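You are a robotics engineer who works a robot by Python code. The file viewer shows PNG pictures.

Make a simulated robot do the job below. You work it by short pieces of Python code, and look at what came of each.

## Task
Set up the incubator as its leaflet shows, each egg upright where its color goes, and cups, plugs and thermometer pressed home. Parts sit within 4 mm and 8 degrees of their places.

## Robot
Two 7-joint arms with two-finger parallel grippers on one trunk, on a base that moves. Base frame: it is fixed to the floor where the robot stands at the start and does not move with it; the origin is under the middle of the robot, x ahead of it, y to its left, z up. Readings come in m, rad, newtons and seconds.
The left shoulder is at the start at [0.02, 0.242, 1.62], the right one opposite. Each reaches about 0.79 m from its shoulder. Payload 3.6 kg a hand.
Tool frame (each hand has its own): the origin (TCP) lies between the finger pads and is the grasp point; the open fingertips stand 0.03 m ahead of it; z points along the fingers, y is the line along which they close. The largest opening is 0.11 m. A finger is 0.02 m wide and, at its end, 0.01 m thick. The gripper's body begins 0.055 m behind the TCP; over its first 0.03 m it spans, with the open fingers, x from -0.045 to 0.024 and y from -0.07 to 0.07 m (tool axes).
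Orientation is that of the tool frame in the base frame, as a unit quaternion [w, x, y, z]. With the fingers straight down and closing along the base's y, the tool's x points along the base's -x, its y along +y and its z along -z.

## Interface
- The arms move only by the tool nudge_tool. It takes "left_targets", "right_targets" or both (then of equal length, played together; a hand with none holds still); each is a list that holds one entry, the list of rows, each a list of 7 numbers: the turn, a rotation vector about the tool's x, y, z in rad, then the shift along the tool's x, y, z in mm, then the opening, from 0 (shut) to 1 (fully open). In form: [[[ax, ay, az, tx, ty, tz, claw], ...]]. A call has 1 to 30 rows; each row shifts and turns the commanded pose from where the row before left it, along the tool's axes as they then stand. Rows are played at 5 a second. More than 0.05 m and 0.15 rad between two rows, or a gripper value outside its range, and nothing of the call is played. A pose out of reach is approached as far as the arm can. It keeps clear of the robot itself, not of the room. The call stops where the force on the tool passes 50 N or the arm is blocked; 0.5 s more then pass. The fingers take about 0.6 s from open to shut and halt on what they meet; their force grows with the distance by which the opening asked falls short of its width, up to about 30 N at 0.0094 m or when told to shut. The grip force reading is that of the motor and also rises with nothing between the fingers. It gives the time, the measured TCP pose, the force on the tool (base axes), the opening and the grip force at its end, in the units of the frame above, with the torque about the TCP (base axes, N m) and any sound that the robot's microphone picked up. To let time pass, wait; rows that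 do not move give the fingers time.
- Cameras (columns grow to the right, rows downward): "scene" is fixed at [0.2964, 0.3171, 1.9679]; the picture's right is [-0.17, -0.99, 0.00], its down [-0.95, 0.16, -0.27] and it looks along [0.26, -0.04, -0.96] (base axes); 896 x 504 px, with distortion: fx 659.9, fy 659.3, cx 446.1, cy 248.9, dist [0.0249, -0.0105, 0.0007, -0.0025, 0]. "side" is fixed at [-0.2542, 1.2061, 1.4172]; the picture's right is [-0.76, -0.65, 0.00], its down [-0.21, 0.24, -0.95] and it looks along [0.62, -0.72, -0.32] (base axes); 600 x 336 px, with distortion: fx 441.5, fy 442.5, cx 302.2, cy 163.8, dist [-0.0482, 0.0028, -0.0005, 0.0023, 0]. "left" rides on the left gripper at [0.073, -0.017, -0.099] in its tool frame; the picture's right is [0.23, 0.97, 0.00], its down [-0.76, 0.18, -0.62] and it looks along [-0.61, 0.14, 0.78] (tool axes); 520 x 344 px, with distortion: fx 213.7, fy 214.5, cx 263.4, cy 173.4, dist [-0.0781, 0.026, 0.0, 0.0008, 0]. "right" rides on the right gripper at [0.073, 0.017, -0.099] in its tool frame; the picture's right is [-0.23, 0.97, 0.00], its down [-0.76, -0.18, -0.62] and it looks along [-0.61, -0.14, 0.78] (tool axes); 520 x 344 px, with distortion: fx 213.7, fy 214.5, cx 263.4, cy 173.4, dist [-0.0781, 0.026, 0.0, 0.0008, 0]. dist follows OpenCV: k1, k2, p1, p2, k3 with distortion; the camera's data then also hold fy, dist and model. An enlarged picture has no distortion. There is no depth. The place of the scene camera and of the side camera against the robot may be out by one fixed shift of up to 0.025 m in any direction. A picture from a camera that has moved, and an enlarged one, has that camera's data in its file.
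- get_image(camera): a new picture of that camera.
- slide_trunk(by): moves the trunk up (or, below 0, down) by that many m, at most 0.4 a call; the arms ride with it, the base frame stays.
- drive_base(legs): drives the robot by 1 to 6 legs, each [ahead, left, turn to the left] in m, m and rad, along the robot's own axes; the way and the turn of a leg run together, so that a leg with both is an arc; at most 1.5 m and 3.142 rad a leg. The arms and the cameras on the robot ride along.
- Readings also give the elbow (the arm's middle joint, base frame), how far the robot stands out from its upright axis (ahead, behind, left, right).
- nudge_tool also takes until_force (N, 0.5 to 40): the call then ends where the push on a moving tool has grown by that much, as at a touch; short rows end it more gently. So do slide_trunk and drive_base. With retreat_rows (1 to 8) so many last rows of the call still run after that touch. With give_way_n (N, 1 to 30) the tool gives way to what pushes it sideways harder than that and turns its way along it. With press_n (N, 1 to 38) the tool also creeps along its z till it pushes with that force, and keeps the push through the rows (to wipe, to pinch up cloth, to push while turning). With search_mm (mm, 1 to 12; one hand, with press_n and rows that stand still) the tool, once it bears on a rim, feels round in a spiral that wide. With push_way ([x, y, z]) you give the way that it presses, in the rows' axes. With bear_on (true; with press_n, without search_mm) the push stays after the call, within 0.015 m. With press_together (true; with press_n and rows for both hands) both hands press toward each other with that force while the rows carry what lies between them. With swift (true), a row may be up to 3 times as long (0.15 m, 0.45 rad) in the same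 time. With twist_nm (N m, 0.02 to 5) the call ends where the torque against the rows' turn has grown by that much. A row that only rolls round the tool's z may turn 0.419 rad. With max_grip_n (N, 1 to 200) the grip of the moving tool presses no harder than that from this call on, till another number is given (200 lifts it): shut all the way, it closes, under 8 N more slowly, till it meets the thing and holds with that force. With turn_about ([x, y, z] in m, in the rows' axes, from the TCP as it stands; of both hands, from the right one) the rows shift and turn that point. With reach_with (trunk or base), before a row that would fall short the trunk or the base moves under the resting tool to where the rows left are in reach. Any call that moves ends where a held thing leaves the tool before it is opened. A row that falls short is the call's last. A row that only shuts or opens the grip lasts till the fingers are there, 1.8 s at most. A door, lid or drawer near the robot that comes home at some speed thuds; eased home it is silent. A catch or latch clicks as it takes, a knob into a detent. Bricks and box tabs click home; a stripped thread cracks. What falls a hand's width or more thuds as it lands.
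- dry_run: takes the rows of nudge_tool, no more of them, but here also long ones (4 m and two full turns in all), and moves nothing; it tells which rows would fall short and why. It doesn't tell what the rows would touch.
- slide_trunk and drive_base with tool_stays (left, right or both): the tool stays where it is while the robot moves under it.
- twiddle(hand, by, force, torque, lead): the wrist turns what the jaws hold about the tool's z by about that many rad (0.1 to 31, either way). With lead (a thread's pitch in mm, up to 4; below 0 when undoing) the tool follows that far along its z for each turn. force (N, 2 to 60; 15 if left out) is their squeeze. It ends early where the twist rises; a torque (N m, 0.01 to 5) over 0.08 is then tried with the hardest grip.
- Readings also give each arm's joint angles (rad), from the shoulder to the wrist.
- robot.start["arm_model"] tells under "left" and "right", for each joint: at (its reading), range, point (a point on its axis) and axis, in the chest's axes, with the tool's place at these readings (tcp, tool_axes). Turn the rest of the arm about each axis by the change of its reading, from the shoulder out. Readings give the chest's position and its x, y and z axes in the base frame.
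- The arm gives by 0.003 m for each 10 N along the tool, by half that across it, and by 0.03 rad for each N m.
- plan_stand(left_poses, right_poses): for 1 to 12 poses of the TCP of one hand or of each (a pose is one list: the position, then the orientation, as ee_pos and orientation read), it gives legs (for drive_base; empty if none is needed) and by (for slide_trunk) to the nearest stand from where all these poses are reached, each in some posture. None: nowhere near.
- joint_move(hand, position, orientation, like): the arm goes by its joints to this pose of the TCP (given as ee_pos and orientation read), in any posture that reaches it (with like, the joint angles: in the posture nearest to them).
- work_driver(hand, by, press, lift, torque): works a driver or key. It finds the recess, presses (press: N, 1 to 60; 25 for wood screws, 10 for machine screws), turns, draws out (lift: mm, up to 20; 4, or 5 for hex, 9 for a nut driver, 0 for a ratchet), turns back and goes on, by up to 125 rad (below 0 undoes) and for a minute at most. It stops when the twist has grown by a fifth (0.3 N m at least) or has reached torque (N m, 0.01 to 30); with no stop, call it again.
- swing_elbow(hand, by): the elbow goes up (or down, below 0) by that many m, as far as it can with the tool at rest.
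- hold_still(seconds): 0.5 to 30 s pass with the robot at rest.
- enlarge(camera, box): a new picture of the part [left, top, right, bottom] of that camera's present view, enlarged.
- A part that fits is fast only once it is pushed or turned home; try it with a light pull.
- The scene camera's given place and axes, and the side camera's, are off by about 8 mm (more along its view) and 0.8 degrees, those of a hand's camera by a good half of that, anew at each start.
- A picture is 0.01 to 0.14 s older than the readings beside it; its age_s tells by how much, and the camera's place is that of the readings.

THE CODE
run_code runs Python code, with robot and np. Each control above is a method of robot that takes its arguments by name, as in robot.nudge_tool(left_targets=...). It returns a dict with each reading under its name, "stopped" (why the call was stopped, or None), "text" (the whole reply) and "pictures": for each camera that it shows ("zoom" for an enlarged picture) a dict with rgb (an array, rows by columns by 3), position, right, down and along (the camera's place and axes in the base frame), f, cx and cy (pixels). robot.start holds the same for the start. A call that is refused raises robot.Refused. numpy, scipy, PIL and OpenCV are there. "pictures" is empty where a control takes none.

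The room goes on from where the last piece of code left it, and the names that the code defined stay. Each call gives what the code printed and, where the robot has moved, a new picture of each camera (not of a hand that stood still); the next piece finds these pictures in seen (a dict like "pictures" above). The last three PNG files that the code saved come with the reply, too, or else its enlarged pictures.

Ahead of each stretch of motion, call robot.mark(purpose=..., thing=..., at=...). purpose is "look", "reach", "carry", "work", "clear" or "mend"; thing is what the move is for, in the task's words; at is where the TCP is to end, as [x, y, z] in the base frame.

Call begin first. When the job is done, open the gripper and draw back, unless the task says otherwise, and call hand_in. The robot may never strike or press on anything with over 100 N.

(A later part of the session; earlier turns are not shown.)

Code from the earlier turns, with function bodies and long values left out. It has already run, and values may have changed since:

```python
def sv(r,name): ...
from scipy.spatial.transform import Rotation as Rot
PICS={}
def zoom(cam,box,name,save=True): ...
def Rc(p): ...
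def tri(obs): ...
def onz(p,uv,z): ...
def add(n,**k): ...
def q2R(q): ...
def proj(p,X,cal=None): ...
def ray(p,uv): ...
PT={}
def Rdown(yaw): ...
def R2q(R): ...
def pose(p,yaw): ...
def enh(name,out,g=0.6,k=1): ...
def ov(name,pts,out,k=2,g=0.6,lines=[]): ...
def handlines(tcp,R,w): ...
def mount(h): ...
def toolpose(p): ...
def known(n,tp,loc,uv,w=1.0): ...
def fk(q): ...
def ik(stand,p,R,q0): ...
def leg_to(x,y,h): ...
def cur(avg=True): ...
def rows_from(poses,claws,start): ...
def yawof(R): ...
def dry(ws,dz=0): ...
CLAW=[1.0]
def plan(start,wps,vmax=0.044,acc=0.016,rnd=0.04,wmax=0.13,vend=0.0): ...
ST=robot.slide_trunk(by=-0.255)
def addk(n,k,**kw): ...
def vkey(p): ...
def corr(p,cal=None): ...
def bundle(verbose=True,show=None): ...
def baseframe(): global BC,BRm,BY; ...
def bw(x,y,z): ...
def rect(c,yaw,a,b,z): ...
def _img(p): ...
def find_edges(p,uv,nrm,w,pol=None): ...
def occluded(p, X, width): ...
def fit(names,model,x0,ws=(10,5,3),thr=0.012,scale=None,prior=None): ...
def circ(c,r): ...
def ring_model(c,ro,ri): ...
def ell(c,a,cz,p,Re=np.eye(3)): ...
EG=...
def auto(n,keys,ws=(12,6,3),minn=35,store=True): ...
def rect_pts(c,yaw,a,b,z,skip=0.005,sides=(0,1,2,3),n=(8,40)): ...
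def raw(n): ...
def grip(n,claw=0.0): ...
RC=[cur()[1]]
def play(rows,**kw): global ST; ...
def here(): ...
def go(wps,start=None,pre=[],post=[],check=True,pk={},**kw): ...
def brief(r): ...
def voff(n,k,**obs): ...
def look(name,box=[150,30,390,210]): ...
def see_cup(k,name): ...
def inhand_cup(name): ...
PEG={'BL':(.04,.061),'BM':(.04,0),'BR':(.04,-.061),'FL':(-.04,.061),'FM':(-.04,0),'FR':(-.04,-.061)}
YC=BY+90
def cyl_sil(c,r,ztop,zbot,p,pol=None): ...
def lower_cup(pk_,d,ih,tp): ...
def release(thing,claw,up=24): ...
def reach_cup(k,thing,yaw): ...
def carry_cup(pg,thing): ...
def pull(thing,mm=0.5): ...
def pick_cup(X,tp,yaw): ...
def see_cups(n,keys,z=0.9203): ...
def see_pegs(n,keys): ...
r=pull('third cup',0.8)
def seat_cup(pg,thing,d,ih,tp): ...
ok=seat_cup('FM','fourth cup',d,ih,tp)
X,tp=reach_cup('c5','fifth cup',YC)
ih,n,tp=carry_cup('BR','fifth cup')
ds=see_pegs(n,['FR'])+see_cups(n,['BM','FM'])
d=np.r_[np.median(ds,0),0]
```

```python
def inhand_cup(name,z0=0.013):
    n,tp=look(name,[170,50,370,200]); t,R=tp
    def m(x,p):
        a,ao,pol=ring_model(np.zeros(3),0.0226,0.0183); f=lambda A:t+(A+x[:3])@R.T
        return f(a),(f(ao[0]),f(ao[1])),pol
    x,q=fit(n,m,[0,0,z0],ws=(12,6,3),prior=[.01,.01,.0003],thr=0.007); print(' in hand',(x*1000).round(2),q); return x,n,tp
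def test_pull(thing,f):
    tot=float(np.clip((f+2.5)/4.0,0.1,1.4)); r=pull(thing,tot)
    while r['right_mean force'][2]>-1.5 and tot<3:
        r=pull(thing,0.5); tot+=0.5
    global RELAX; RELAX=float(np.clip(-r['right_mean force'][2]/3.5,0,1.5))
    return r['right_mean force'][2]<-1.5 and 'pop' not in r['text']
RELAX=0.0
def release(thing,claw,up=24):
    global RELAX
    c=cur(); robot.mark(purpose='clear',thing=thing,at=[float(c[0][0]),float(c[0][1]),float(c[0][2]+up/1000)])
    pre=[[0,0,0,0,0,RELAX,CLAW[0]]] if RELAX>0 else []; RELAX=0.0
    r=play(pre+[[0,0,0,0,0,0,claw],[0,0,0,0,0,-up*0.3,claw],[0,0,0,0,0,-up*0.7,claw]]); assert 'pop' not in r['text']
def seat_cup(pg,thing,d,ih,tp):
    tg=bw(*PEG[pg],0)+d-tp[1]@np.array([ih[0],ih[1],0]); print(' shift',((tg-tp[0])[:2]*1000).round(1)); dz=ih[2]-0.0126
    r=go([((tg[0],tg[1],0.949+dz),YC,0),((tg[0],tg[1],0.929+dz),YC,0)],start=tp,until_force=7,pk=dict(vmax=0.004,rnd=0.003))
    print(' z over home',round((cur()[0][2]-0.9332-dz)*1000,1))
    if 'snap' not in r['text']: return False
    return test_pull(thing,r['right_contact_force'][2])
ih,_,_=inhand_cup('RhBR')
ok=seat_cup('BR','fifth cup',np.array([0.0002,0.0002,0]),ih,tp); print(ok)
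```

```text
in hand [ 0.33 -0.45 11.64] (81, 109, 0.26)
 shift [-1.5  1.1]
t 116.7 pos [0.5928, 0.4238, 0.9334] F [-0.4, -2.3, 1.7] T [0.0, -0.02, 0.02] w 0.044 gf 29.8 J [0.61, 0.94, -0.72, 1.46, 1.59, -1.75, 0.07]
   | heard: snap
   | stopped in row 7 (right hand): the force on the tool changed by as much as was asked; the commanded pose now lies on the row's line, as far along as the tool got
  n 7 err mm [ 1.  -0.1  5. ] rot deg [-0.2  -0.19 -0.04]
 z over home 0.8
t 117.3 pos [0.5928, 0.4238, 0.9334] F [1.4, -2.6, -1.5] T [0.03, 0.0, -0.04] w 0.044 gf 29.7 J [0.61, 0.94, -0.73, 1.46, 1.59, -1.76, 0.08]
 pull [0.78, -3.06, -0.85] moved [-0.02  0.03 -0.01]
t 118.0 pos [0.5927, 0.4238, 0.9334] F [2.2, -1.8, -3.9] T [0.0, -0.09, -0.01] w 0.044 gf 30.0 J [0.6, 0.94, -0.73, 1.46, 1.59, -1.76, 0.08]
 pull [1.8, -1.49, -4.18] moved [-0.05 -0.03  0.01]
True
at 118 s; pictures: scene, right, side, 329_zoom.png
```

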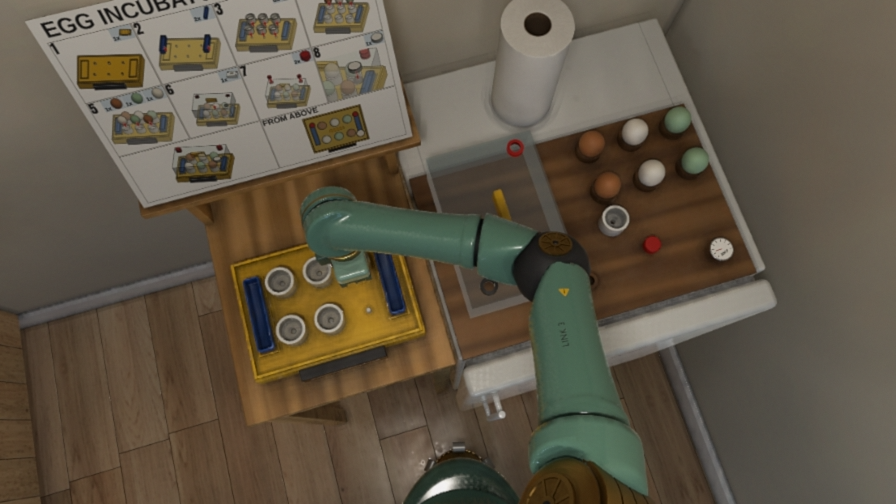

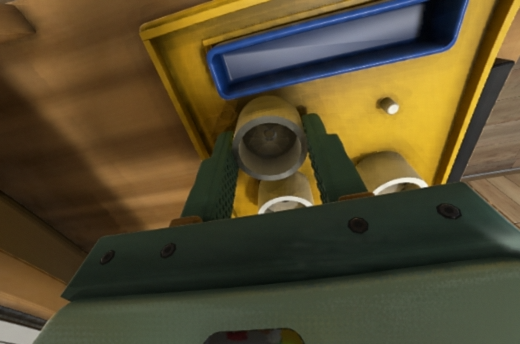

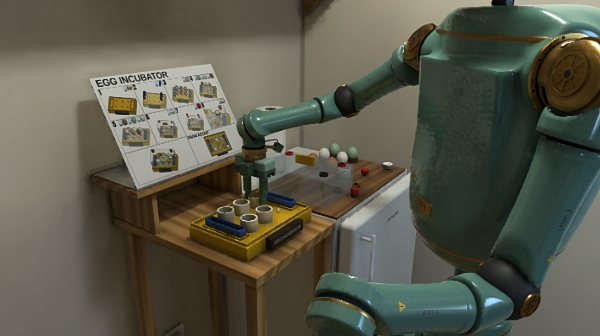

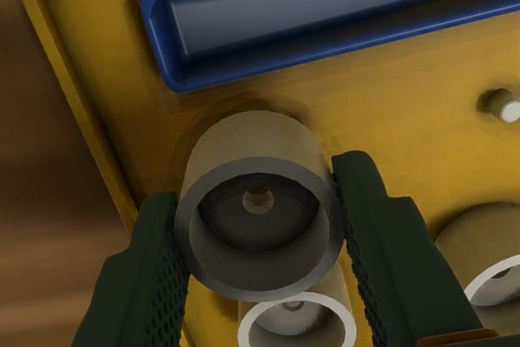

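```python
release('fifth cup',0.5,up=30)
P=bw(*PEG['FM'],0.9216)+[0,0.0004,0]; robot.mark(purpose='mend',thing='fourth cup',at=[float(P[0]),float(P[1]),0.934])
go([((P[0],P[1],0.965),YC,0.52)])
PT['cFM']=P; n,tp=look('R22'); x,q=fit(n,lambda x,p:ring_model(np.r_[x,0.9216],0.0226,0.0183),P[:2],ws=(12,6,3),prior=[.01,.01]); print((x-P[:2])*1000,q); assert q[0]>80
go([((x[0],x[1],0.952),YC,None),((x[0],x[1],0.9345),YC,None)],start=tp,pk=dict(vmax=0.015,acc=0.01))
grip(200)
r=play([[0,0,0,0,0,-4,0],[0,0,0,0,0,-8,0]],until_force=8)
```

```text
t 119.5 pos [0.5928, 0.4263, 0.9632] F [-0.7, -0.2, 0.7] T [-0.01, -0.03, 0.03] w 0.0548 gf 0.1 J [0.65, 0.98, -0.73, 1.52, 1.66, -1.83, 0.14]
t 121.1 pos [0.5052, 0.4751, 0.9663] F [-0.4, 0.0, -0.7] T [0.03, -0.01, 0.03] w 0.0569 gf 0.0 J [0.68, 0.89, -0.84, 1.74, 1.65, -1.92, 0.48]
  n 5 err mm [ 0.1 -0.7  0.7] rot deg [ 0.18 -0.03 -0.09]
[ 1.28363923 -1.11022238] (123, 151, 0.23)
t 122.3 pos [0.5055, 0.4739, 0.9345] F [0.8, -0.4, -0.1] T [-0.03, -0.02, 0.03] w 0.0569 gf 0.1 J [0.63, 0.85, -0.84, 1.67, 1.56, -1.84, 0.4]
  n 4 err mm [-0.6  0.2 -0.1] rot deg [ 0.16  0.01 -0.04]
t 123.4 pos [0.5059, 0.4746, 0.9356] F [-0.2, -0.8, 0.1] T [-0.03, 0.02, 0.0] w 0.0439 gf 30.1 J [0.63, 0.85, -0.84, 1.67, 1.56, -1.84, 0.4]
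t 124.4 pos [0.5043, 0.4744, 0.9461] F [-0.3, -0.6, -0.6] T [0.01, -0.01, -0.03] w 0.0439 gf 29.6 J [0.65, 0.87, -0.84, 1.7, 1.6, -1.87, 0.43]
at 124 s; pictures: scene, right, side, 352_zoom.png
```

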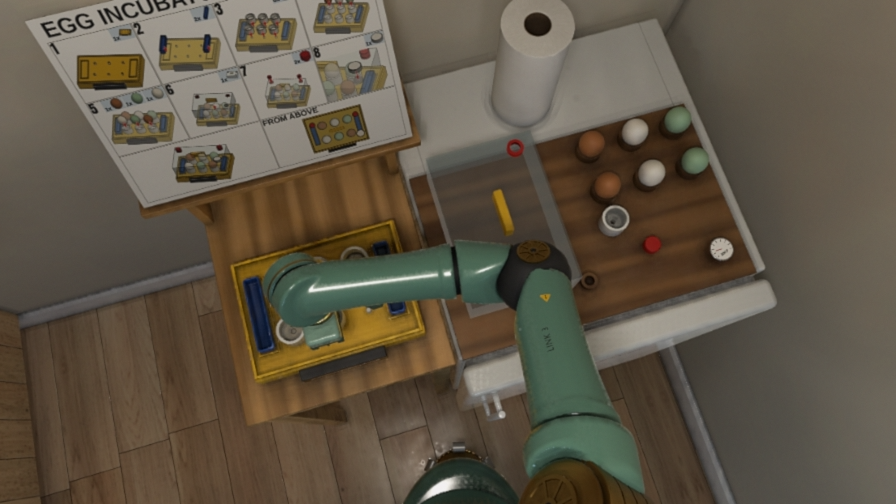

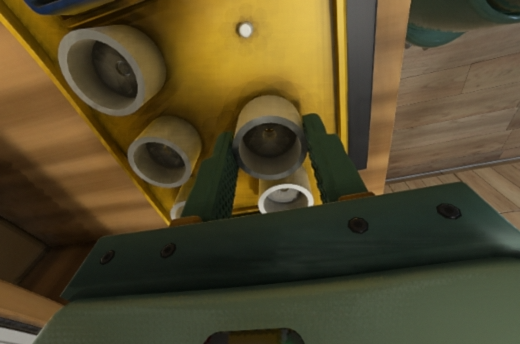

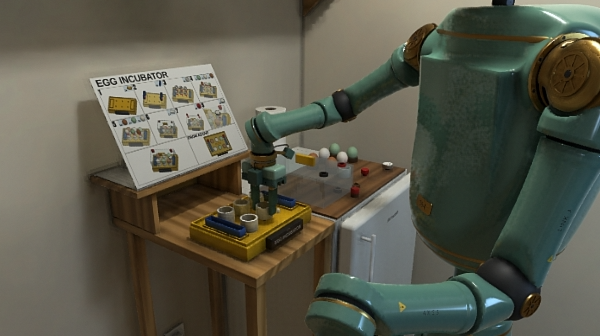

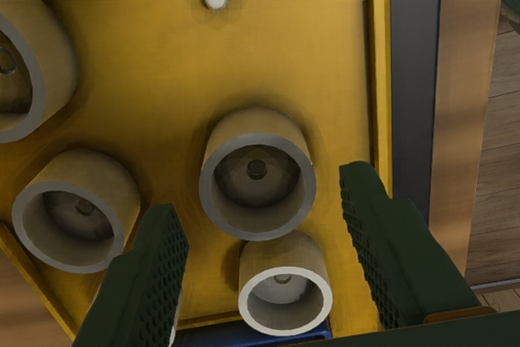

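```python
r=play([[0,0,0,0,0,3,0]]*6,until_force=7); print(cur()[0])
assert 'snap' in r['text']
print(test_pull('fourth cup',r['right_contact_force'][2]))
```

```text
t 126.4 pos [0.5056, 0.4751, 0.9325] F [-0.7, -0.3, 1.2] T [-0.04, -0.04, -0.04] w 0.0439 gf 29.5 J [0.63, 0.85, -0.84, 1.66, 1.56, -1.83, 0.4]
   | heard: snap
   | stopped in row 6 (right hand): the force on the tool changed by as much as was asked; the commanded pose now lies on the row's line, as far along as the tool got
[0.50555688 0.47568415 0.933089  ]
t 127.0 pos [0.5056, 0.475, 0.9325] F [0.1, 1.6, -1.3] T [0.04, -0.02, -0.01] w 0.0439 gf 30.3 J [0.63, 0.86, -0.84, 1.67, 1.56, -1.83, 0.4]
 pull [-0.25, 1.83, -1.64] moved [ 0.   -0.05  0.04]
True
at 127 s; pictures: scene, right, side
```

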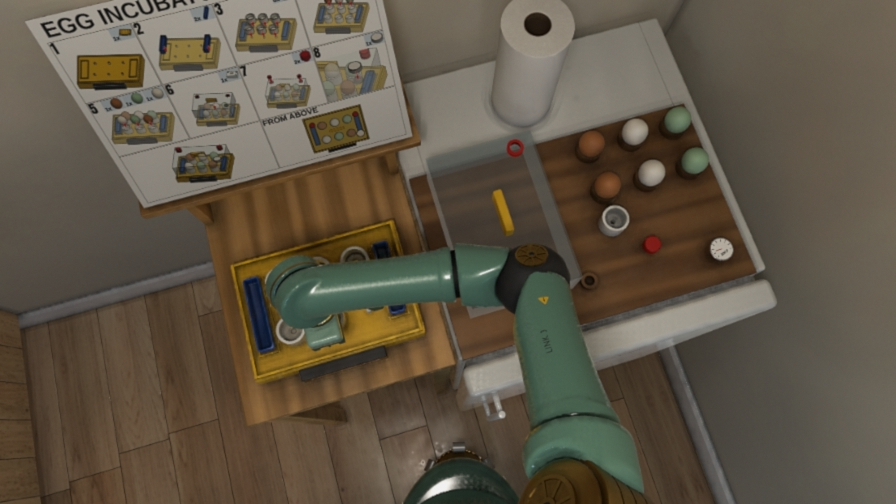

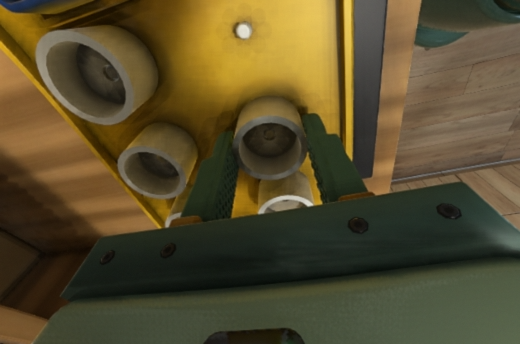

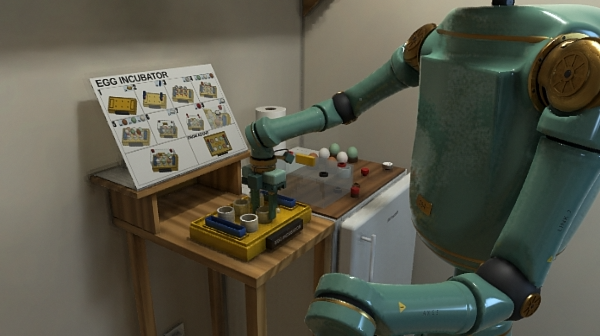

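```python
release('fourth cup',0.5)
X,tp=reach_cup('c6','sixth cup',40); assert np.linalg.norm(X-PT['c6'])<0.004
pick_cup(X,tp,40)
ih,n,tp=carry_cup('FR','sixth cup')
ds=see_cups(n,['BR','FM','BM']); d=np.r_[np.median(ds,0),0]; print(d)
```

```text
t 128.4 pos [0.5049, 0.4744, 0.9573] F [-0.2, -0.3, 0.1] T [-0.01, 0.01, -0.01] w 0.0548 gf 0.1 J [0.67, 0.89, -0.84, 1.72, 1.62, -1.89, 0.45]
t 132.0 pos [0.5985, -0.0187, 0.9462] F [-0.2, 0.2, 0.0] T [0.01, -0.01, -0.01] w 0.0567 gf 0.0 J [0.64, 1.83, -1.76, 1.4, 2.48, -0.65, -0.51]
  n 16 err mm [ 1.2 -1.4  0.7] rot deg [-0.11 -0.03  0.23]
 see c6 [-0.  0.] (154, 163, 0.35)
t 133.2 pos [0.5957, -0.0178, 0.9026] F [0.0, 0.6, 0.2] T [-0.03, -0.01, 0.02] w 0.0567 gf 0.0 J [0.66, 1.7, -1.87, 1.3, 2.58, -0.58, -0.61]
  n 4 err mm [-1.2 -0.   1.6] rot deg [-0.11  0.13  0.17]
t 134.1 pos [0.5958, -0.0163, 0.9018] F [-1.3, 0.6, 0.7] T [-0.06, 0.02, -0.02] w 0.0438 gf 29.8 J [0.66, 1.7, -1.87, 1.29, 2.58, -0.58, -0.61]
t 138.0 pos [0.5139, 0.4152, 0.9592] F [-0.7, 0.4, -0.1] T [0.01, 0.01, 0.03] w 0.0438 gf 29.9 J [0.47, 1.03, -0.69, 1.84, 1.63, -1.84, 0.38]
  n 17 err mm [1.1 1.1 1.3] rot deg [0.06 0.09 0.03]
 in hand [-0.87 -0.48 13.86] (83, 107, 0.28)
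  cup BR [-0.15  0.53] (161, 167, 0.24)
  cup FM [-0.14  0.38] (106, 116, 0.24)
  cup BM [-0.2   0.54] (17, 17, 0.02)
[-0.00014911  0.00045471  0.        ]
at 138 s; pictures: scene, right, side, a.png
```

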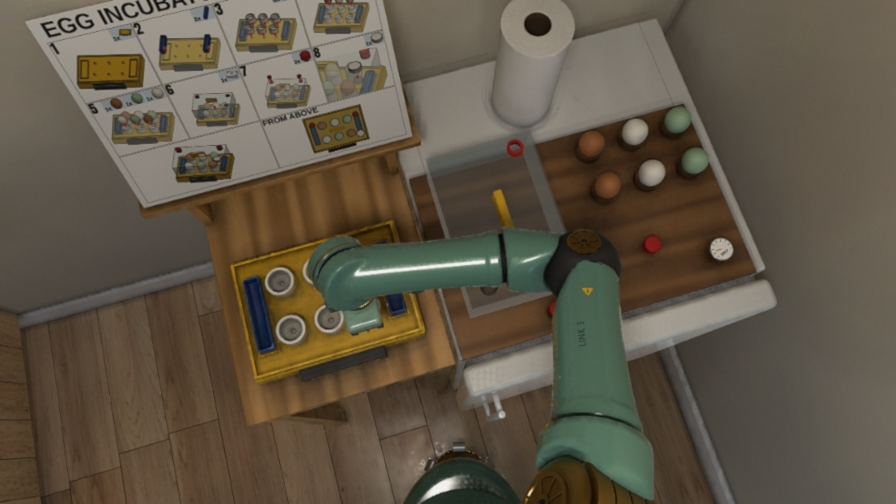

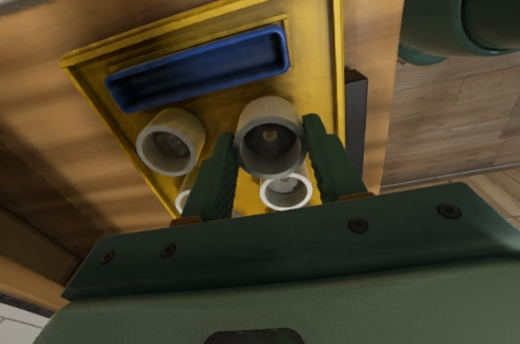

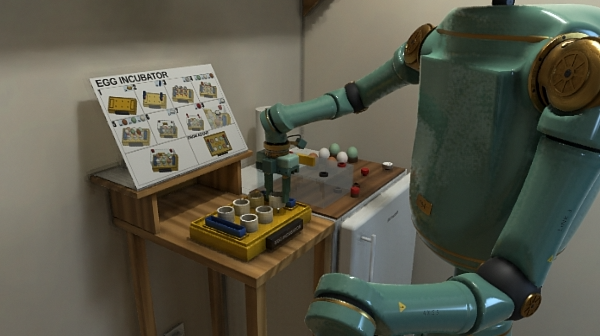

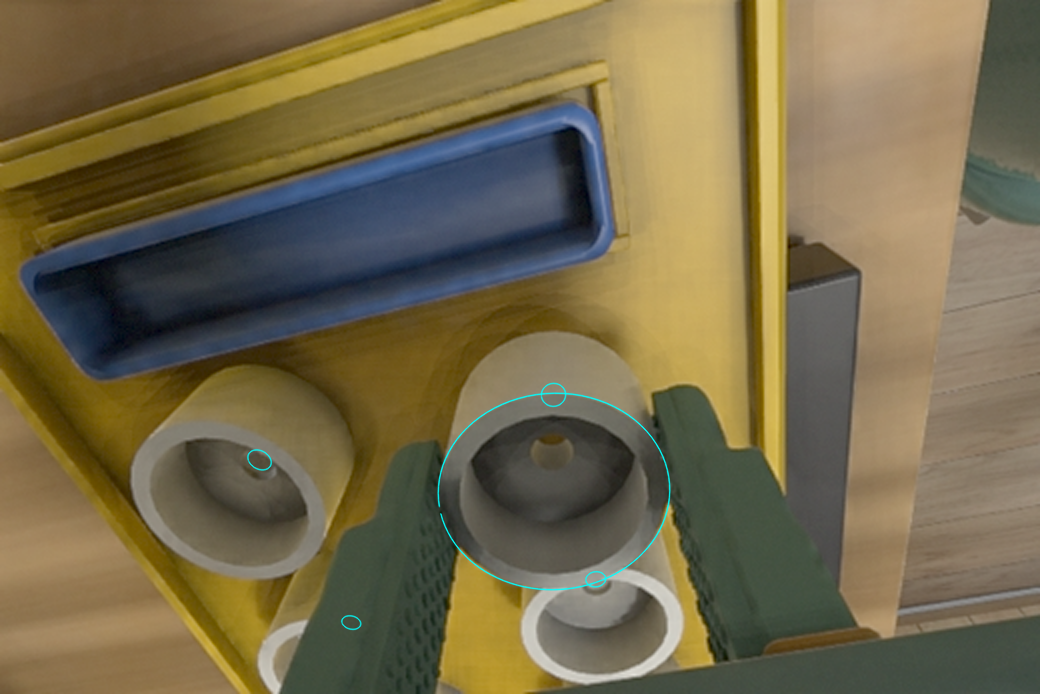

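```python
ok=seat_cup('FR','sixth cup',d,ih,tp); assert ok
release('sixth cup',0.5,up=30)
P=[]
for k in EG: P+= [pose([PT[k][0],PT[k][1],0.908],YC),pose([PT[k][0],PT[k][1],1.03],YC)]
print(robot.plan_stand(right_poses=P)['text'])
P=[pose([PT['eG1'][0],PT['eG1'][1],0.908],YC),pose([PT['eG1'][0],PT['eG1'][1],1.03],YC),pose(bw(*PEG['BL'],0.95),YC),pose(bw(*PEG['BL'],1.03),YC),pose(bw(*PEG['FR'],1.03),YC)]
print(robot.plan_stand(right_poses=P)['text'])
ca=np.array(ST['chest axes']); sh=np.array(ST['chest position'])+np.array([0.0195,-0.2418,0])@ca; print(sh,ST['robot x, y, heading'],ST['stands out'],ST['right_elbow'])
```

```text
shift [-1.3 -1.7]
t 140.1 pos [0.5133, 0.4119, 0.9353] F [3.8, 3.0, -0.6] T [-0.05, -0.06, 0.0] w 0.0438 gf 30.4 J [0.43, 1.0, -0.7, 1.8, 1.55, -1.78, 0.34]
   | heard: snap
   | stopped in row 7 (right hand): the force on the tool changed by as much as was asked; the commanded pose now lies on the row's line, as far along as the tool got
  n 7 err mm [ 0.8 -1.1  4.6] rot deg [ 0.14 -0.29 -0.17]
 z over home 0.4
t 140.7 pos [0.5134, 0.4118, 0.9353] F [2.2, 4.3, -0.3] T [-0.01, -0.05, 0.04] w 0.0438 gf 29.7 J [0.43, 1.01, -0.7, 1.81, 1.55, -1.77, 0.34]
 pull [2.44, 4.75, -1.82] moved [ 0.03 -0.03  0.01]
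t 142.2 pos [0.5122, 0.4114, 0.965] F [0.0, -0.2, 0.5] T [0.0, -0.01, -0.01] w 0.0548 gf 0.1 J [0.47, 1.06, -0.69, 1.87, 1.64, -1.83, 0.39]
legs: [[-0.15, -0.225, 0.0]]
by: -0.1
legs: [[-0.075, -0.15, 0.0]]
by: -0.3
[0.20207341 0.2163225  1.32890277] [-0.0096, 0.3329, 0.908] [0.466, 0.306, 0.401, 0.581] [0.4671, 0.126, 1.185]
at 142 s; pictures: scene, right, side
```

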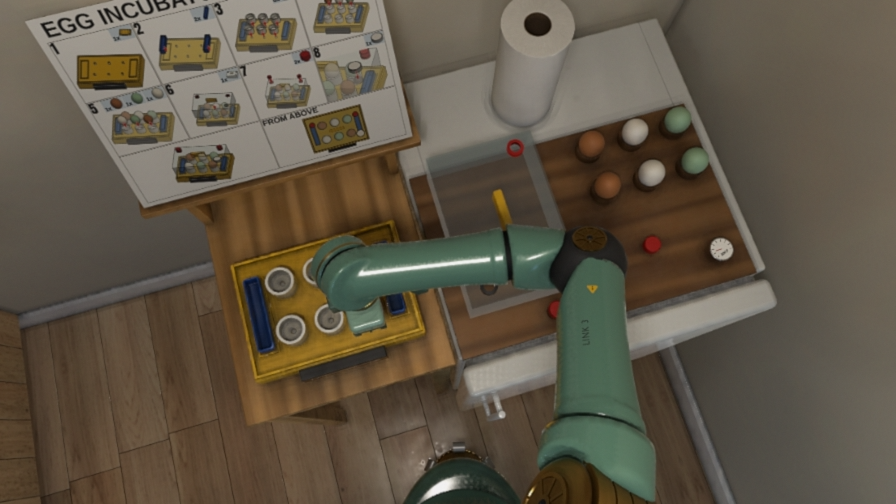

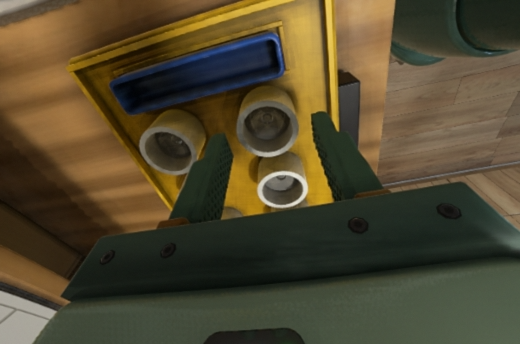

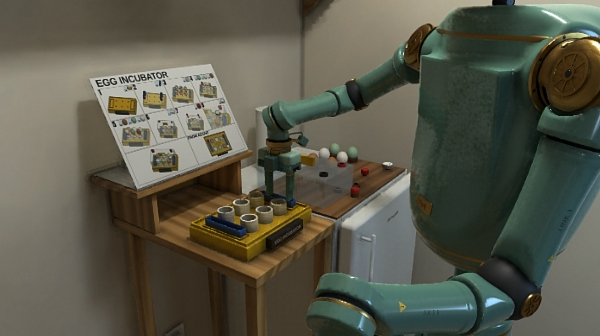

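```python
P=PT['eB2']; robot.mark(purpose='reach',thing='brown egg',at=[float(P[0]),float(P[1]),0.910])
c=cur()[0]
go([((c[0]+0.005,c[1]-0.02,1.03),None,0.5),((0.55,0.29,1.075),YC-10,0.5)],pk=dict(rnd=0.03))
zoom('side',[205,180,310,240],'D25',False); zoom('scene',[225,215,430,385],'S25',False)
for k in PEG:
    x,q=fit(['D25'],lambda x,p:ring_model(np.r_[bw(*PEG[k],0)[:2]+[0,0.0004],x[0]],0.0226,0.0183),[0.9203],ws=(6,4,3)); print(k,round((x[0]-0.9203)*1000,2),q)
enh('D25','a.png',k=2)
leg=leg_to(0.05,0.185,63); print(leg)
ST=robot.drive_base(legs=[leg]); brief(ST); RC[0]=cur()[1]
ca=np.array(ST['chest axes']); sh=np.array(ST['chest position'])+np.array([0.0195,-0.2418,0])@ca; print(sh,ST['robot x, y, heading'],ST['stands out'],ST['right_elbow'],ST['left_ee_pos'])
G=PT['eG1']
dry([((G[0],G[1],1.03),YC),((G[0],G[1],0.908),YC),((G[0],G[1],1.04),YC),((0.66,0.2,1.04),YC),(bw(*PEG['BL'],1.03),YC),(bw(*PEG['BL'],0.95),YC),(bw(*PEG['FL'],1.0),YC),(bw(*PEG['FR'],1.03),YC)])
```

```text
t 144.1 pos [0.5492, 0.292, 1.0768] F [0.0, -0.1, 0.8] T [0.0, 0.01, 0.02] w 0.0548 gf 0.1 J [0.37, 1.72, -0.64, 2.06, 1.97, -1.45, 0.23]
  n 7 err mm [-0.2  2.   0.9] rot deg [0.11 0.11 0.29]
BL 0.08 (177, 180, 0.25)
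BM 0.2 (176, 179, 0.25)
BR 0.29 (175, 179, 0.25)
FL 0.1 (147, 179, 0.5)
FM 0.21 (152, 180, 0.49)
FR 0.34 (163, 179, 0.49)
[-0.0928842982204682, -0.12991139573643232, 0.19155742875642756]
t 146.4 pos [0.6063, 0.2551, 1.0774] F [-0.3, -0.6, -0.8] T [0.0, -0.01, 0.03] w 0.0548 gf 0.0 J [0.37, 1.72, -0.64, 2.05, 1.97, -1.46, 0.24]
[0.28149265 0.11248205 1.32854723] [0.0477, 0.1868, 1.104] [0.466, 0.303, 0.401, 0.619] [0.5631, -0.0198, 1.3617] [-0.0652, 0.6994, 0.8971]
every row is in reach
at 146 s; pictures: scene, right, left, side, a.png
```

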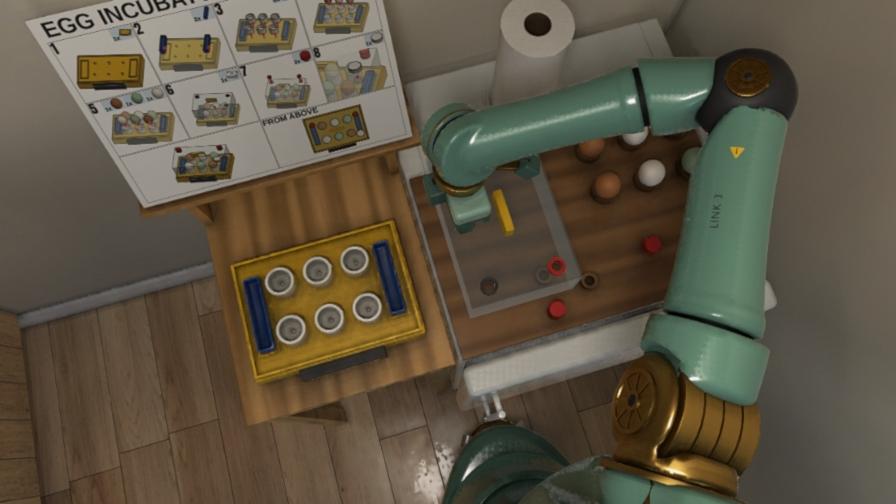

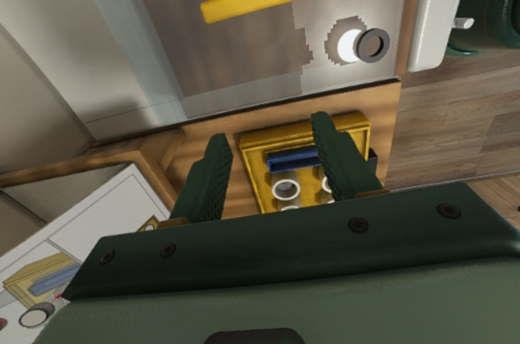

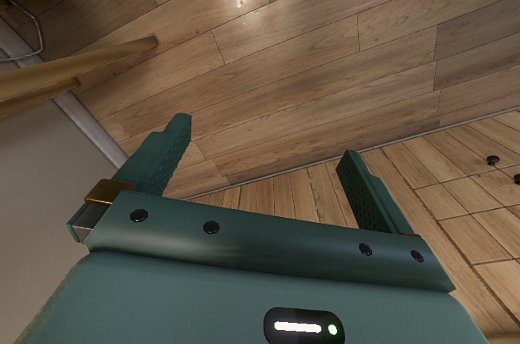

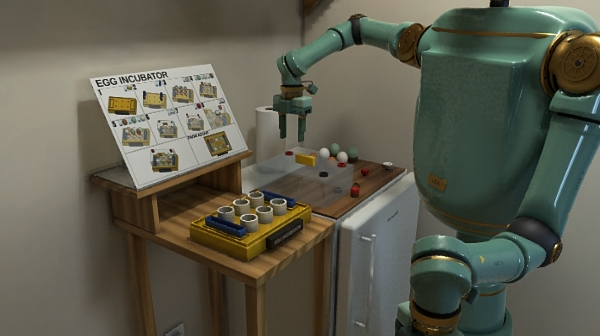

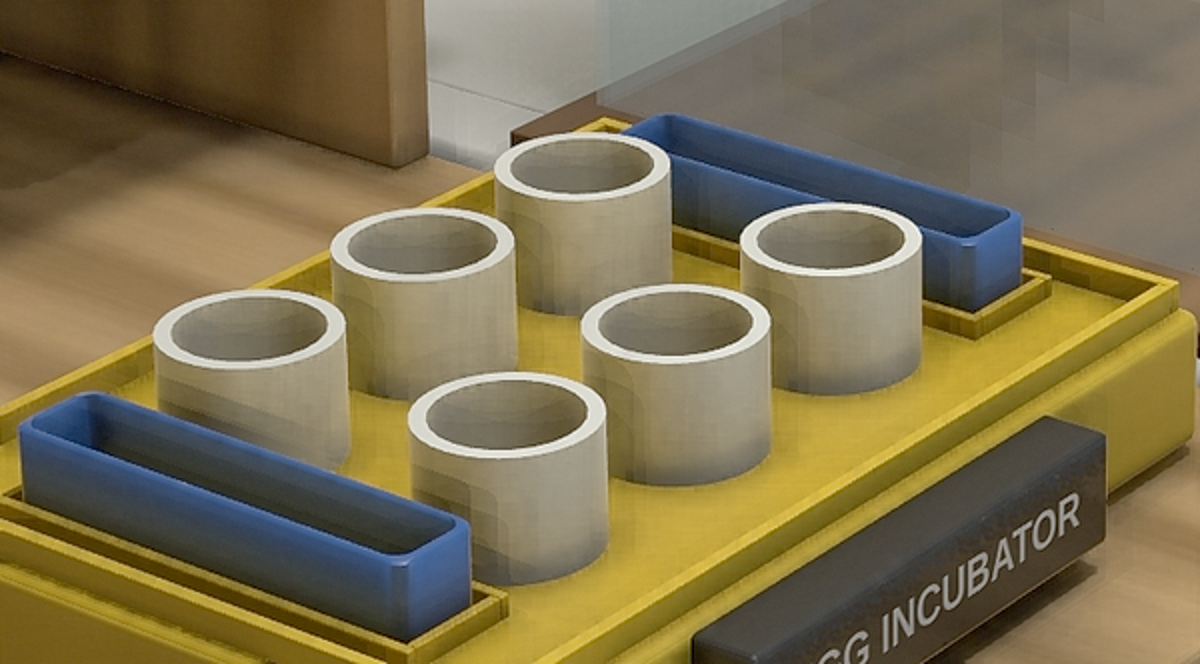

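```python
def see_egg(k,name):
    n,tp=look(name,[170,40,370,190]); z=PT[k][2]
    x,q=fit(n,lambda x,p:ell(np.r_[x,z],0.0215,0.0273,p),PT[k][:2],ws=(14,6,3),prior=[.01,.01],thr=0.008)
    print(' see',k,((x-PT[k][:2])*1000).round(1),q); X=np.r_[x,z]
    ov(n,[],'a.png',k=1,lines=[ell(X,0.0215,0.0273,PICS[n])[0]])
    assert q[0]>45 and q[0]>0.6*q[1] and np.linalg.norm(X-PT[k])<0.004
    return X,tp
P=PT['eB2']
go([((P[0],P[1]+0.01,1.04),YC,0.52),((P[0],P[1],0.955),YC,0.52)])
X,tp=see_egg('eB2','ReB2'); ov('ReB2_',[],'a.png',k=2,lines=[ell(X,0.0215,0.0273,PICS['ReB2_'])[0],circ([X[0],X[1],0.874],0.0226)[0]])
```

```text
t 149.1 pos [0.6557, -0.0191, 0.9537] F [-0.5, 0.0, -0.1] T [-0.01, -0.02, 0.02] w 0.0571 gf 0.0 J [0.7, 1.95, -1.8, 1.71, 2.09, -0.56, -0.95]
  n 11 err mm [-1.2 -1.6 -1.3] rot deg [-0.06  0.07  0.11]
 see eB2 [-0.2  2.3] (87, 91, 0.21)
at 149 s; pictures: scene, right, side, a.png
```

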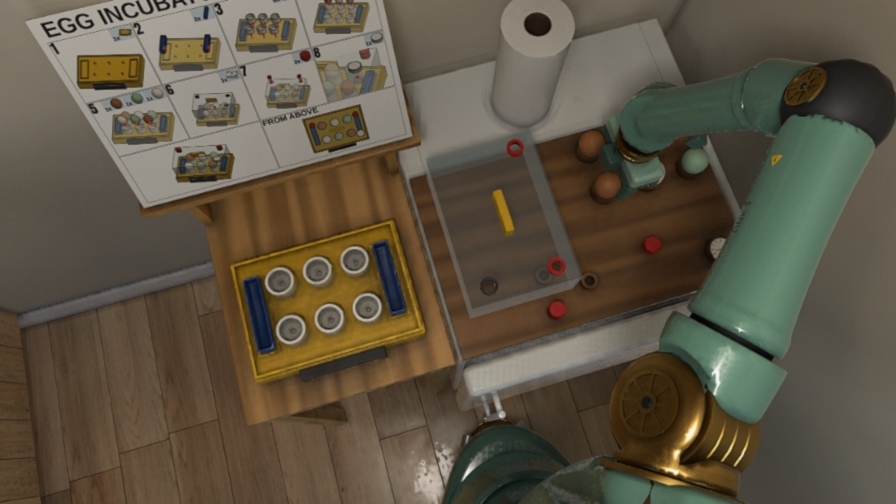

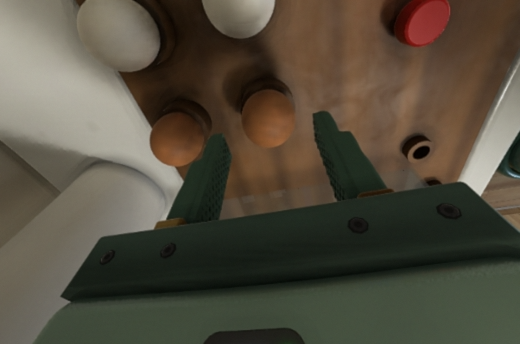

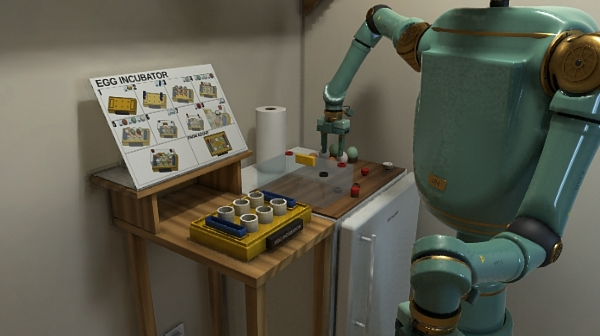

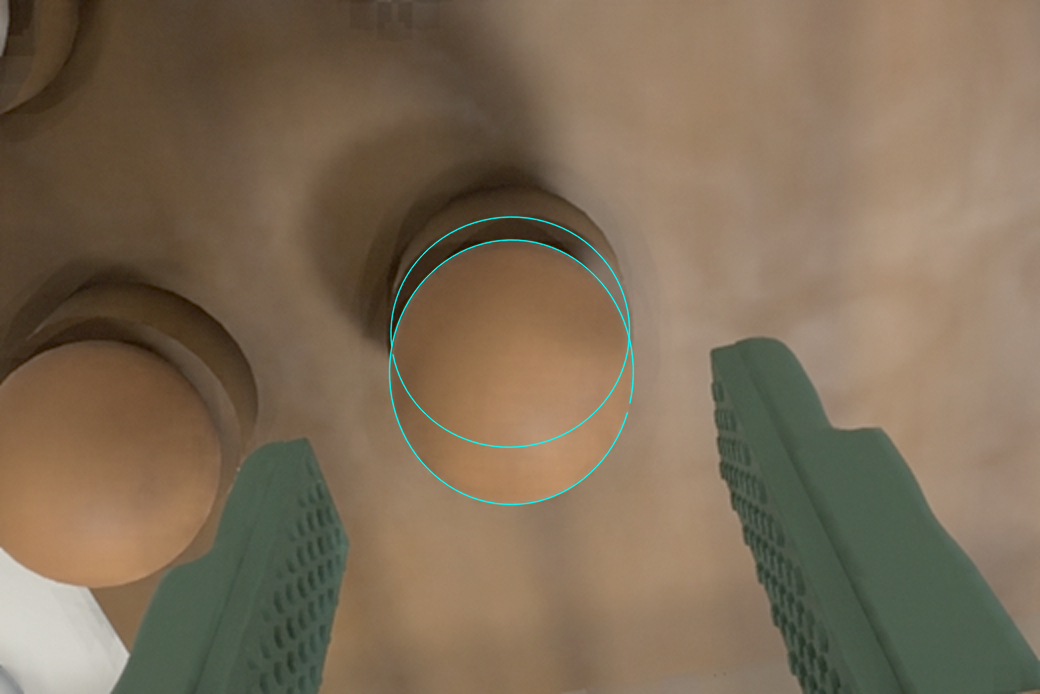

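```python
def pick_egg(X,tp):
    T=X+tp[1]@np.array([0,0.00045,0])
    go([((T[0],T[1],0.935),YC,None),((T[0],T[1],0.910),YC,None)],start=tp,pk=dict(vmax=0.02,acc=0.01))
    grip(8); assert 0.039<ST['right_grip_width']<0.046
    return cur()[0][2]-0.8883
def inhand_egg(name,z0,tilt=False):
    n,tp=look(name,[170,50,370,200]); t,R=tp
    x,q=fit(n,lambda x,p:ell(t+R@x[:3],0.0215,0.0273,p,R),[0,0,z0],ws=(14,6,3),prior=[.01,.01,.0003],thr=0.007); print(' egg in hand',(x*1000).round(2),q); return x,n,tp
def carry_egg(pg,thing,z0):
    tg=bw(*PEG[pg],0.9346+z0+0.022); robot.mark(purpose='carry',thing=thing,at=[float(tg[0]),float(tg[1]),float(0.9346+z0)]); c=cur()[0]
    go([((c[0],c[1],1.02),None,0),((0.64,0.19,1.045),YC,0),((tg[0],tg[1],1.03),YC,0),(tg,YC,0)],pk=dict(rnd=0.045,acc=0.012))
    ih,n,tp=inhand_egg('Re'+pg,z0); n,tp=look('Rew'+pg,[100,0,420,210])
    ov(n,[],'a.png',k=2,lines=[circ(bw(*PEG[k],0.9203),0.0226)[0] for k in PEG]+[ell(tp[0]+tp[1]@ih,0.0215,0.0273,PICS[n])[0]])
    return ih,n,tp
z0=pick_egg(X,tp); ih0,_,_=inhand_egg('Rx',z0)
ih,n,tp=carry_egg('BL','brown egg',z0)
ds=see_cups(n,['BM','FL','FM']); d=np.r_[np.median(ds,0),0]; print(d)
```

```text
t 150.2 pos [0.6585, -0.0147, 0.912] F [-0.5, 0.0, 0.0] T [-0.02, 0.04, -0.01] w 0.0571 gf 0.1 J [0.71, 1.81, -1.87, 1.61, 2.1, -0.47, -0.99]
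  n 4 err mm [ 2.2 -0.4  0.7] rot deg [-0.12  0.09  0.12]
t 151.8 pos [0.6563, -0.0181, 0.9109] F [-1.9, 0.6, 0.5] T [0.02, 0.04, 0.0] w 0.041 gf 5.4 J [0.72, 1.82, -1.88, 1.61, 2.12, -0.47, -1.0]
 egg in hand [ 0.49 -0.42 23.15] (68, 69, 0.06)
t 156.3 pos [0.5778, 0.5464, 0.9806] F [-0.5, 0.3, -0.7] T [-0.01, 0.01, 0.0] w 0.041 gf 5.7 J [1.02, 0.53, -0.9, 1.03, 1.58, -1.91, 0.36]
  n 20 err mm [-0.3  2.3  1.1] rot deg [ 0.08 -0.13 -0.03]
 egg in hand [ 0.43 -0.46 23.23] (68, 70, 0.22)
  cup BM [0.02 0.23] (131, 131, 0.01)
  cup FL [-0.31  0.36] (181, 181, 0.01)
  cup FM [-0.3   0.13] (73, 73, 0.23)
[-0.00029745  0.00022518  0.        ]
at 156 s; pictures: scene, right, side, a.png
```

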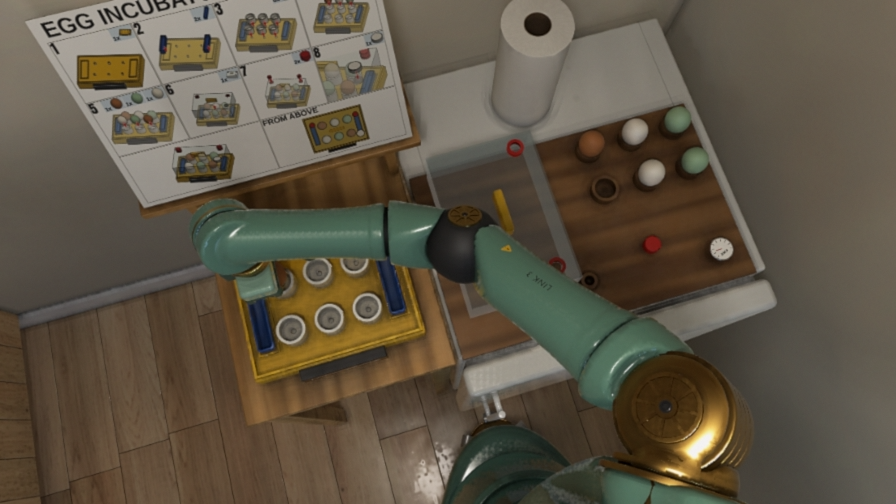

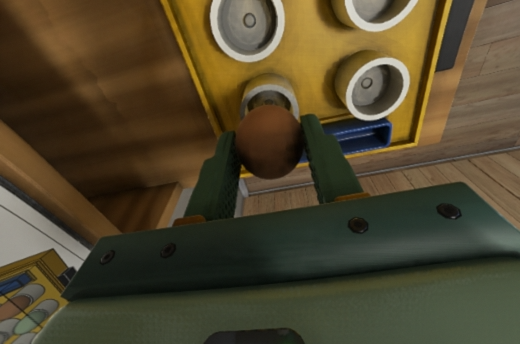

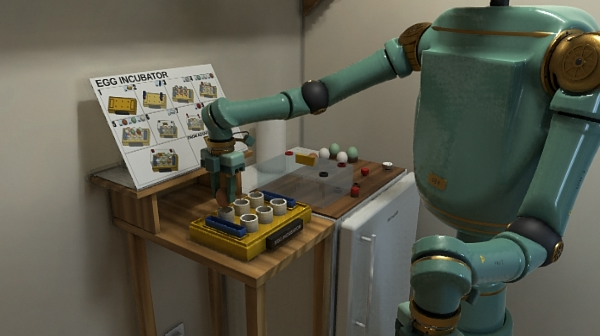

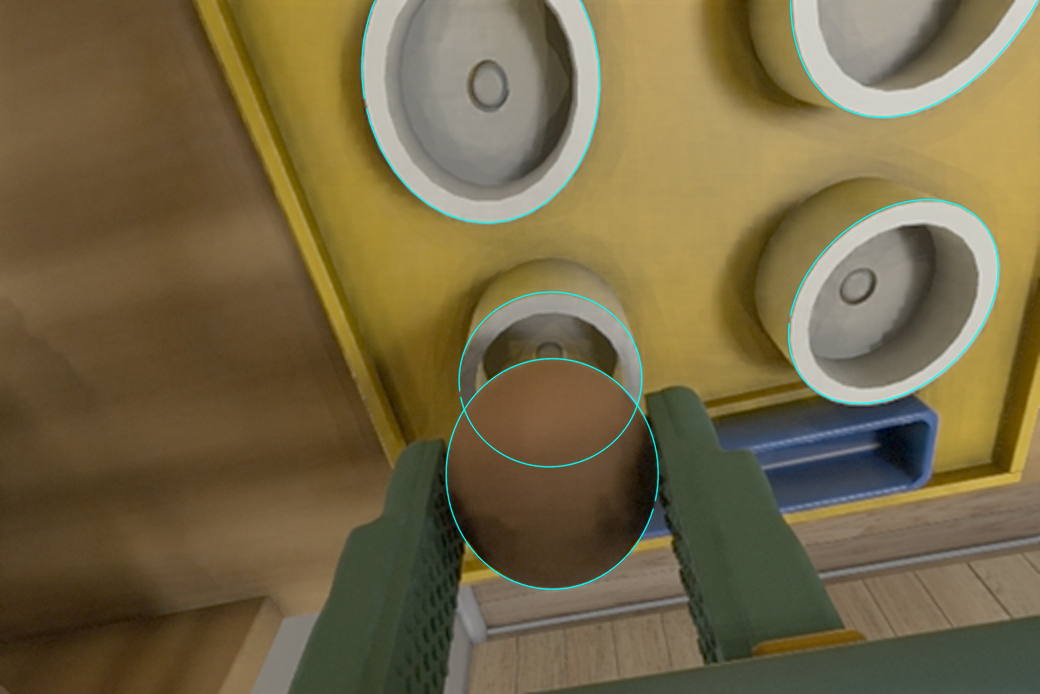

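```python
EZ=0.9346
def set_egg(pg,d,ih,tp):
    tg=bw(*PEG[pg],0)+d-tp[1]@np.array([ih[0],ih[1],0]); print(' shift',((tg-tp[0])[:2]*1000).round(1)); z=EZ+ih[2]
    r=go([((tg[0],tg[1],z+0.012),YC,0),((tg[0],tg[1],z-0.0015),YC,0)],start=tp,until_force=2.5,pk=dict(vmax=0.004,acc=0.0015,rnd=0.003))
    print(' z over seat',round((cur()[0][2]-z)*1000,1)); return r
r=set_egg('BL',d,ih,tp); inhand_egg('Rx',ih[2])
zoom('side',[205,185,265,230],'D27',False); enh('D27','a.png',k=2)
```

```text
shift [-0.6 -2.1]
t 158.5 pos [0.5783, 0.5456, 0.9591] F [-2.0, -0.8, -0.3] T [-0.03, 0.02, -0.04] w 0.041 gf 5.2 J [0.99, 0.52, -0.9, 0.99, 1.53, -1.84, 0.3]
   | stopped in row 9 (right hand): the force on the tool changed by as much as was asked; the commanded pose now lies on the row's line, as far along as the tool got
  n 9 err mm [1.2 0.8 2.8] rot deg [ 0.09 -0.08  0.03]
 z over seat 1.3
 egg in hand [ 0.39 -0.42 23.29] (58, 70, 0.23)
at 159 s; pictures: scene, right, side, a.png
```

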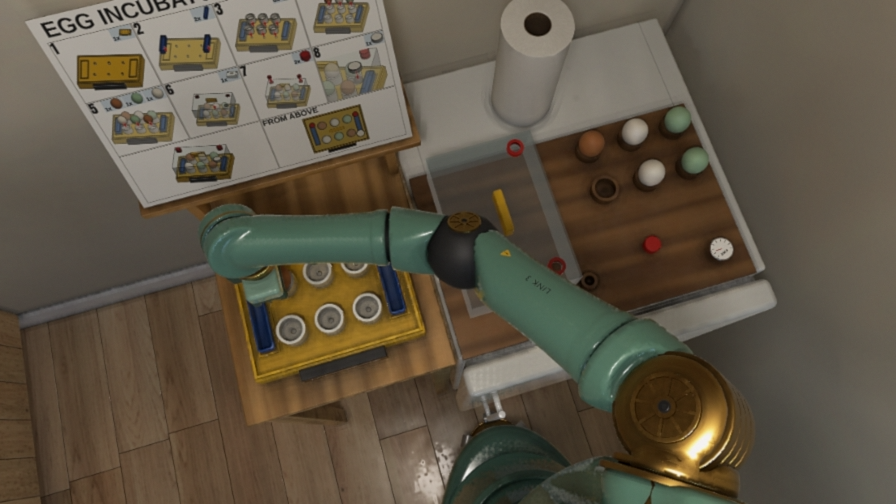

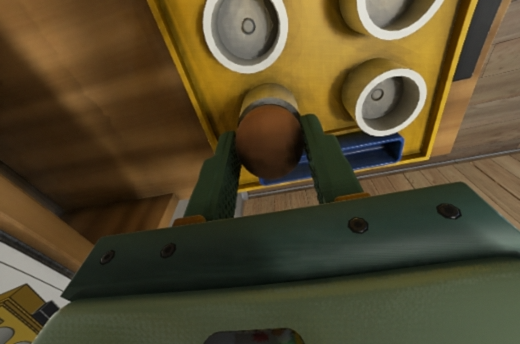

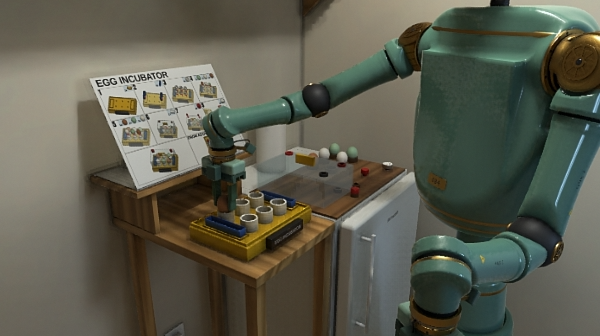

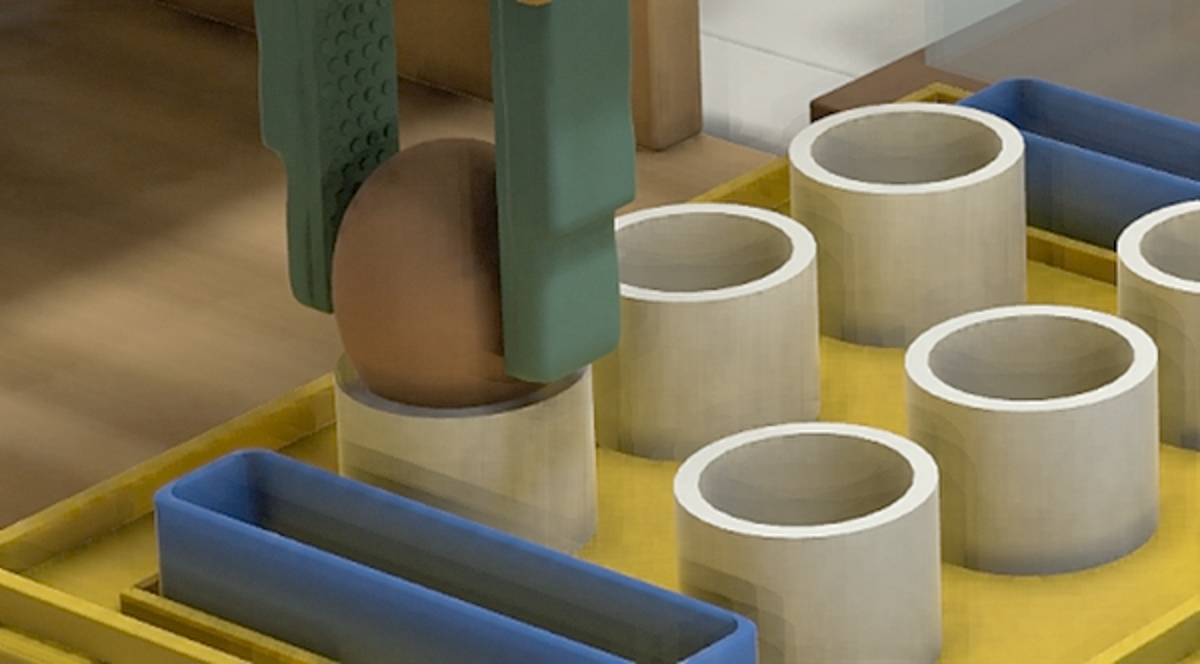

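```python
def reach_egg(k,thing):
    P=PT[k]; robot.mark(purpose='reach',thing=thing,at=[float(P[0]),float(P[1]),0.910]); c=cur()[0]
    go([((c[0]+0.005,c[1]-0.02,1.02),None,0.52),((0.64,0.19,1.03),YC,0.52),((P[0],P[1],1.015),YC,0.52),((P[0],P[1],0.955),YC,0.52)],pk=dict(rnd=0.04))
    return see_egg(k,'R'+k)
def check_eggs(keys,extra=[]):
    zoom('side',[205,180,310,240],'De',False); zoom('scene',[245,225,410,360],'Se',False); L=[]
    for k in keys:
        P=bw(*PEG[k],EZ)+[0,0.0004,0]
        mod=lambda x,p:ell(x[:3],0.0215,0.0273,p,Rot.from_rotvec([x[3],x[4],0]).as_matrix())
        x,q=fit(['De','Se']+extra,mod,[*P,0,0],ws=(6,4,3),prior=[.003]*3+[.2,.2],scale=[.001]*3+[.05,.05],thr=0.008)
        print(' egg',k,((x[:3]-P)*1000).round(1),'tilt',np.degrees(x[3:]).round(1),q); L.append(mod(x,PICS['De'])[0])
    ov('De',[],'b.png',k=2,lines=L)
release('brown egg',0.5,up=36)
X,tp=reach_egg('eW2','white egg')
check_eggs(['BL'])
```

```text
t 159.8 pos [0.5796, 0.5455, 0.9956] F [-0.5, 0.8, 0.1] T [-0.02, 0.0, -0.01] w 0.0549 gf 0.1 J [1.03, 0.56, -0.89, 1.08, 1.62, -1.96, 0.4]
t 164.1 pos [0.6627, -0.0974, 0.9546] F [0.1, 0.3, -0.4] T [0.0, 0.02, -0.01] w 0.057 gf 0.0 J [0.93, 1.99, -2.08, 1.52, 2.38, -0.6, -1.37]
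  n 19 err mm [-2.9 -0.7 -0.5] rot deg [ 0.12  0.12 -0.  ]
 see eW2 [0.6 1.8] (92, 92, 0.21)
 egg BL [-0.2 -0.3 -0.9] tilt [-10.2 -15.4] (116, 163, 0.51)
at 164 s; pictures: scene, right, side, a.png, b.png
```

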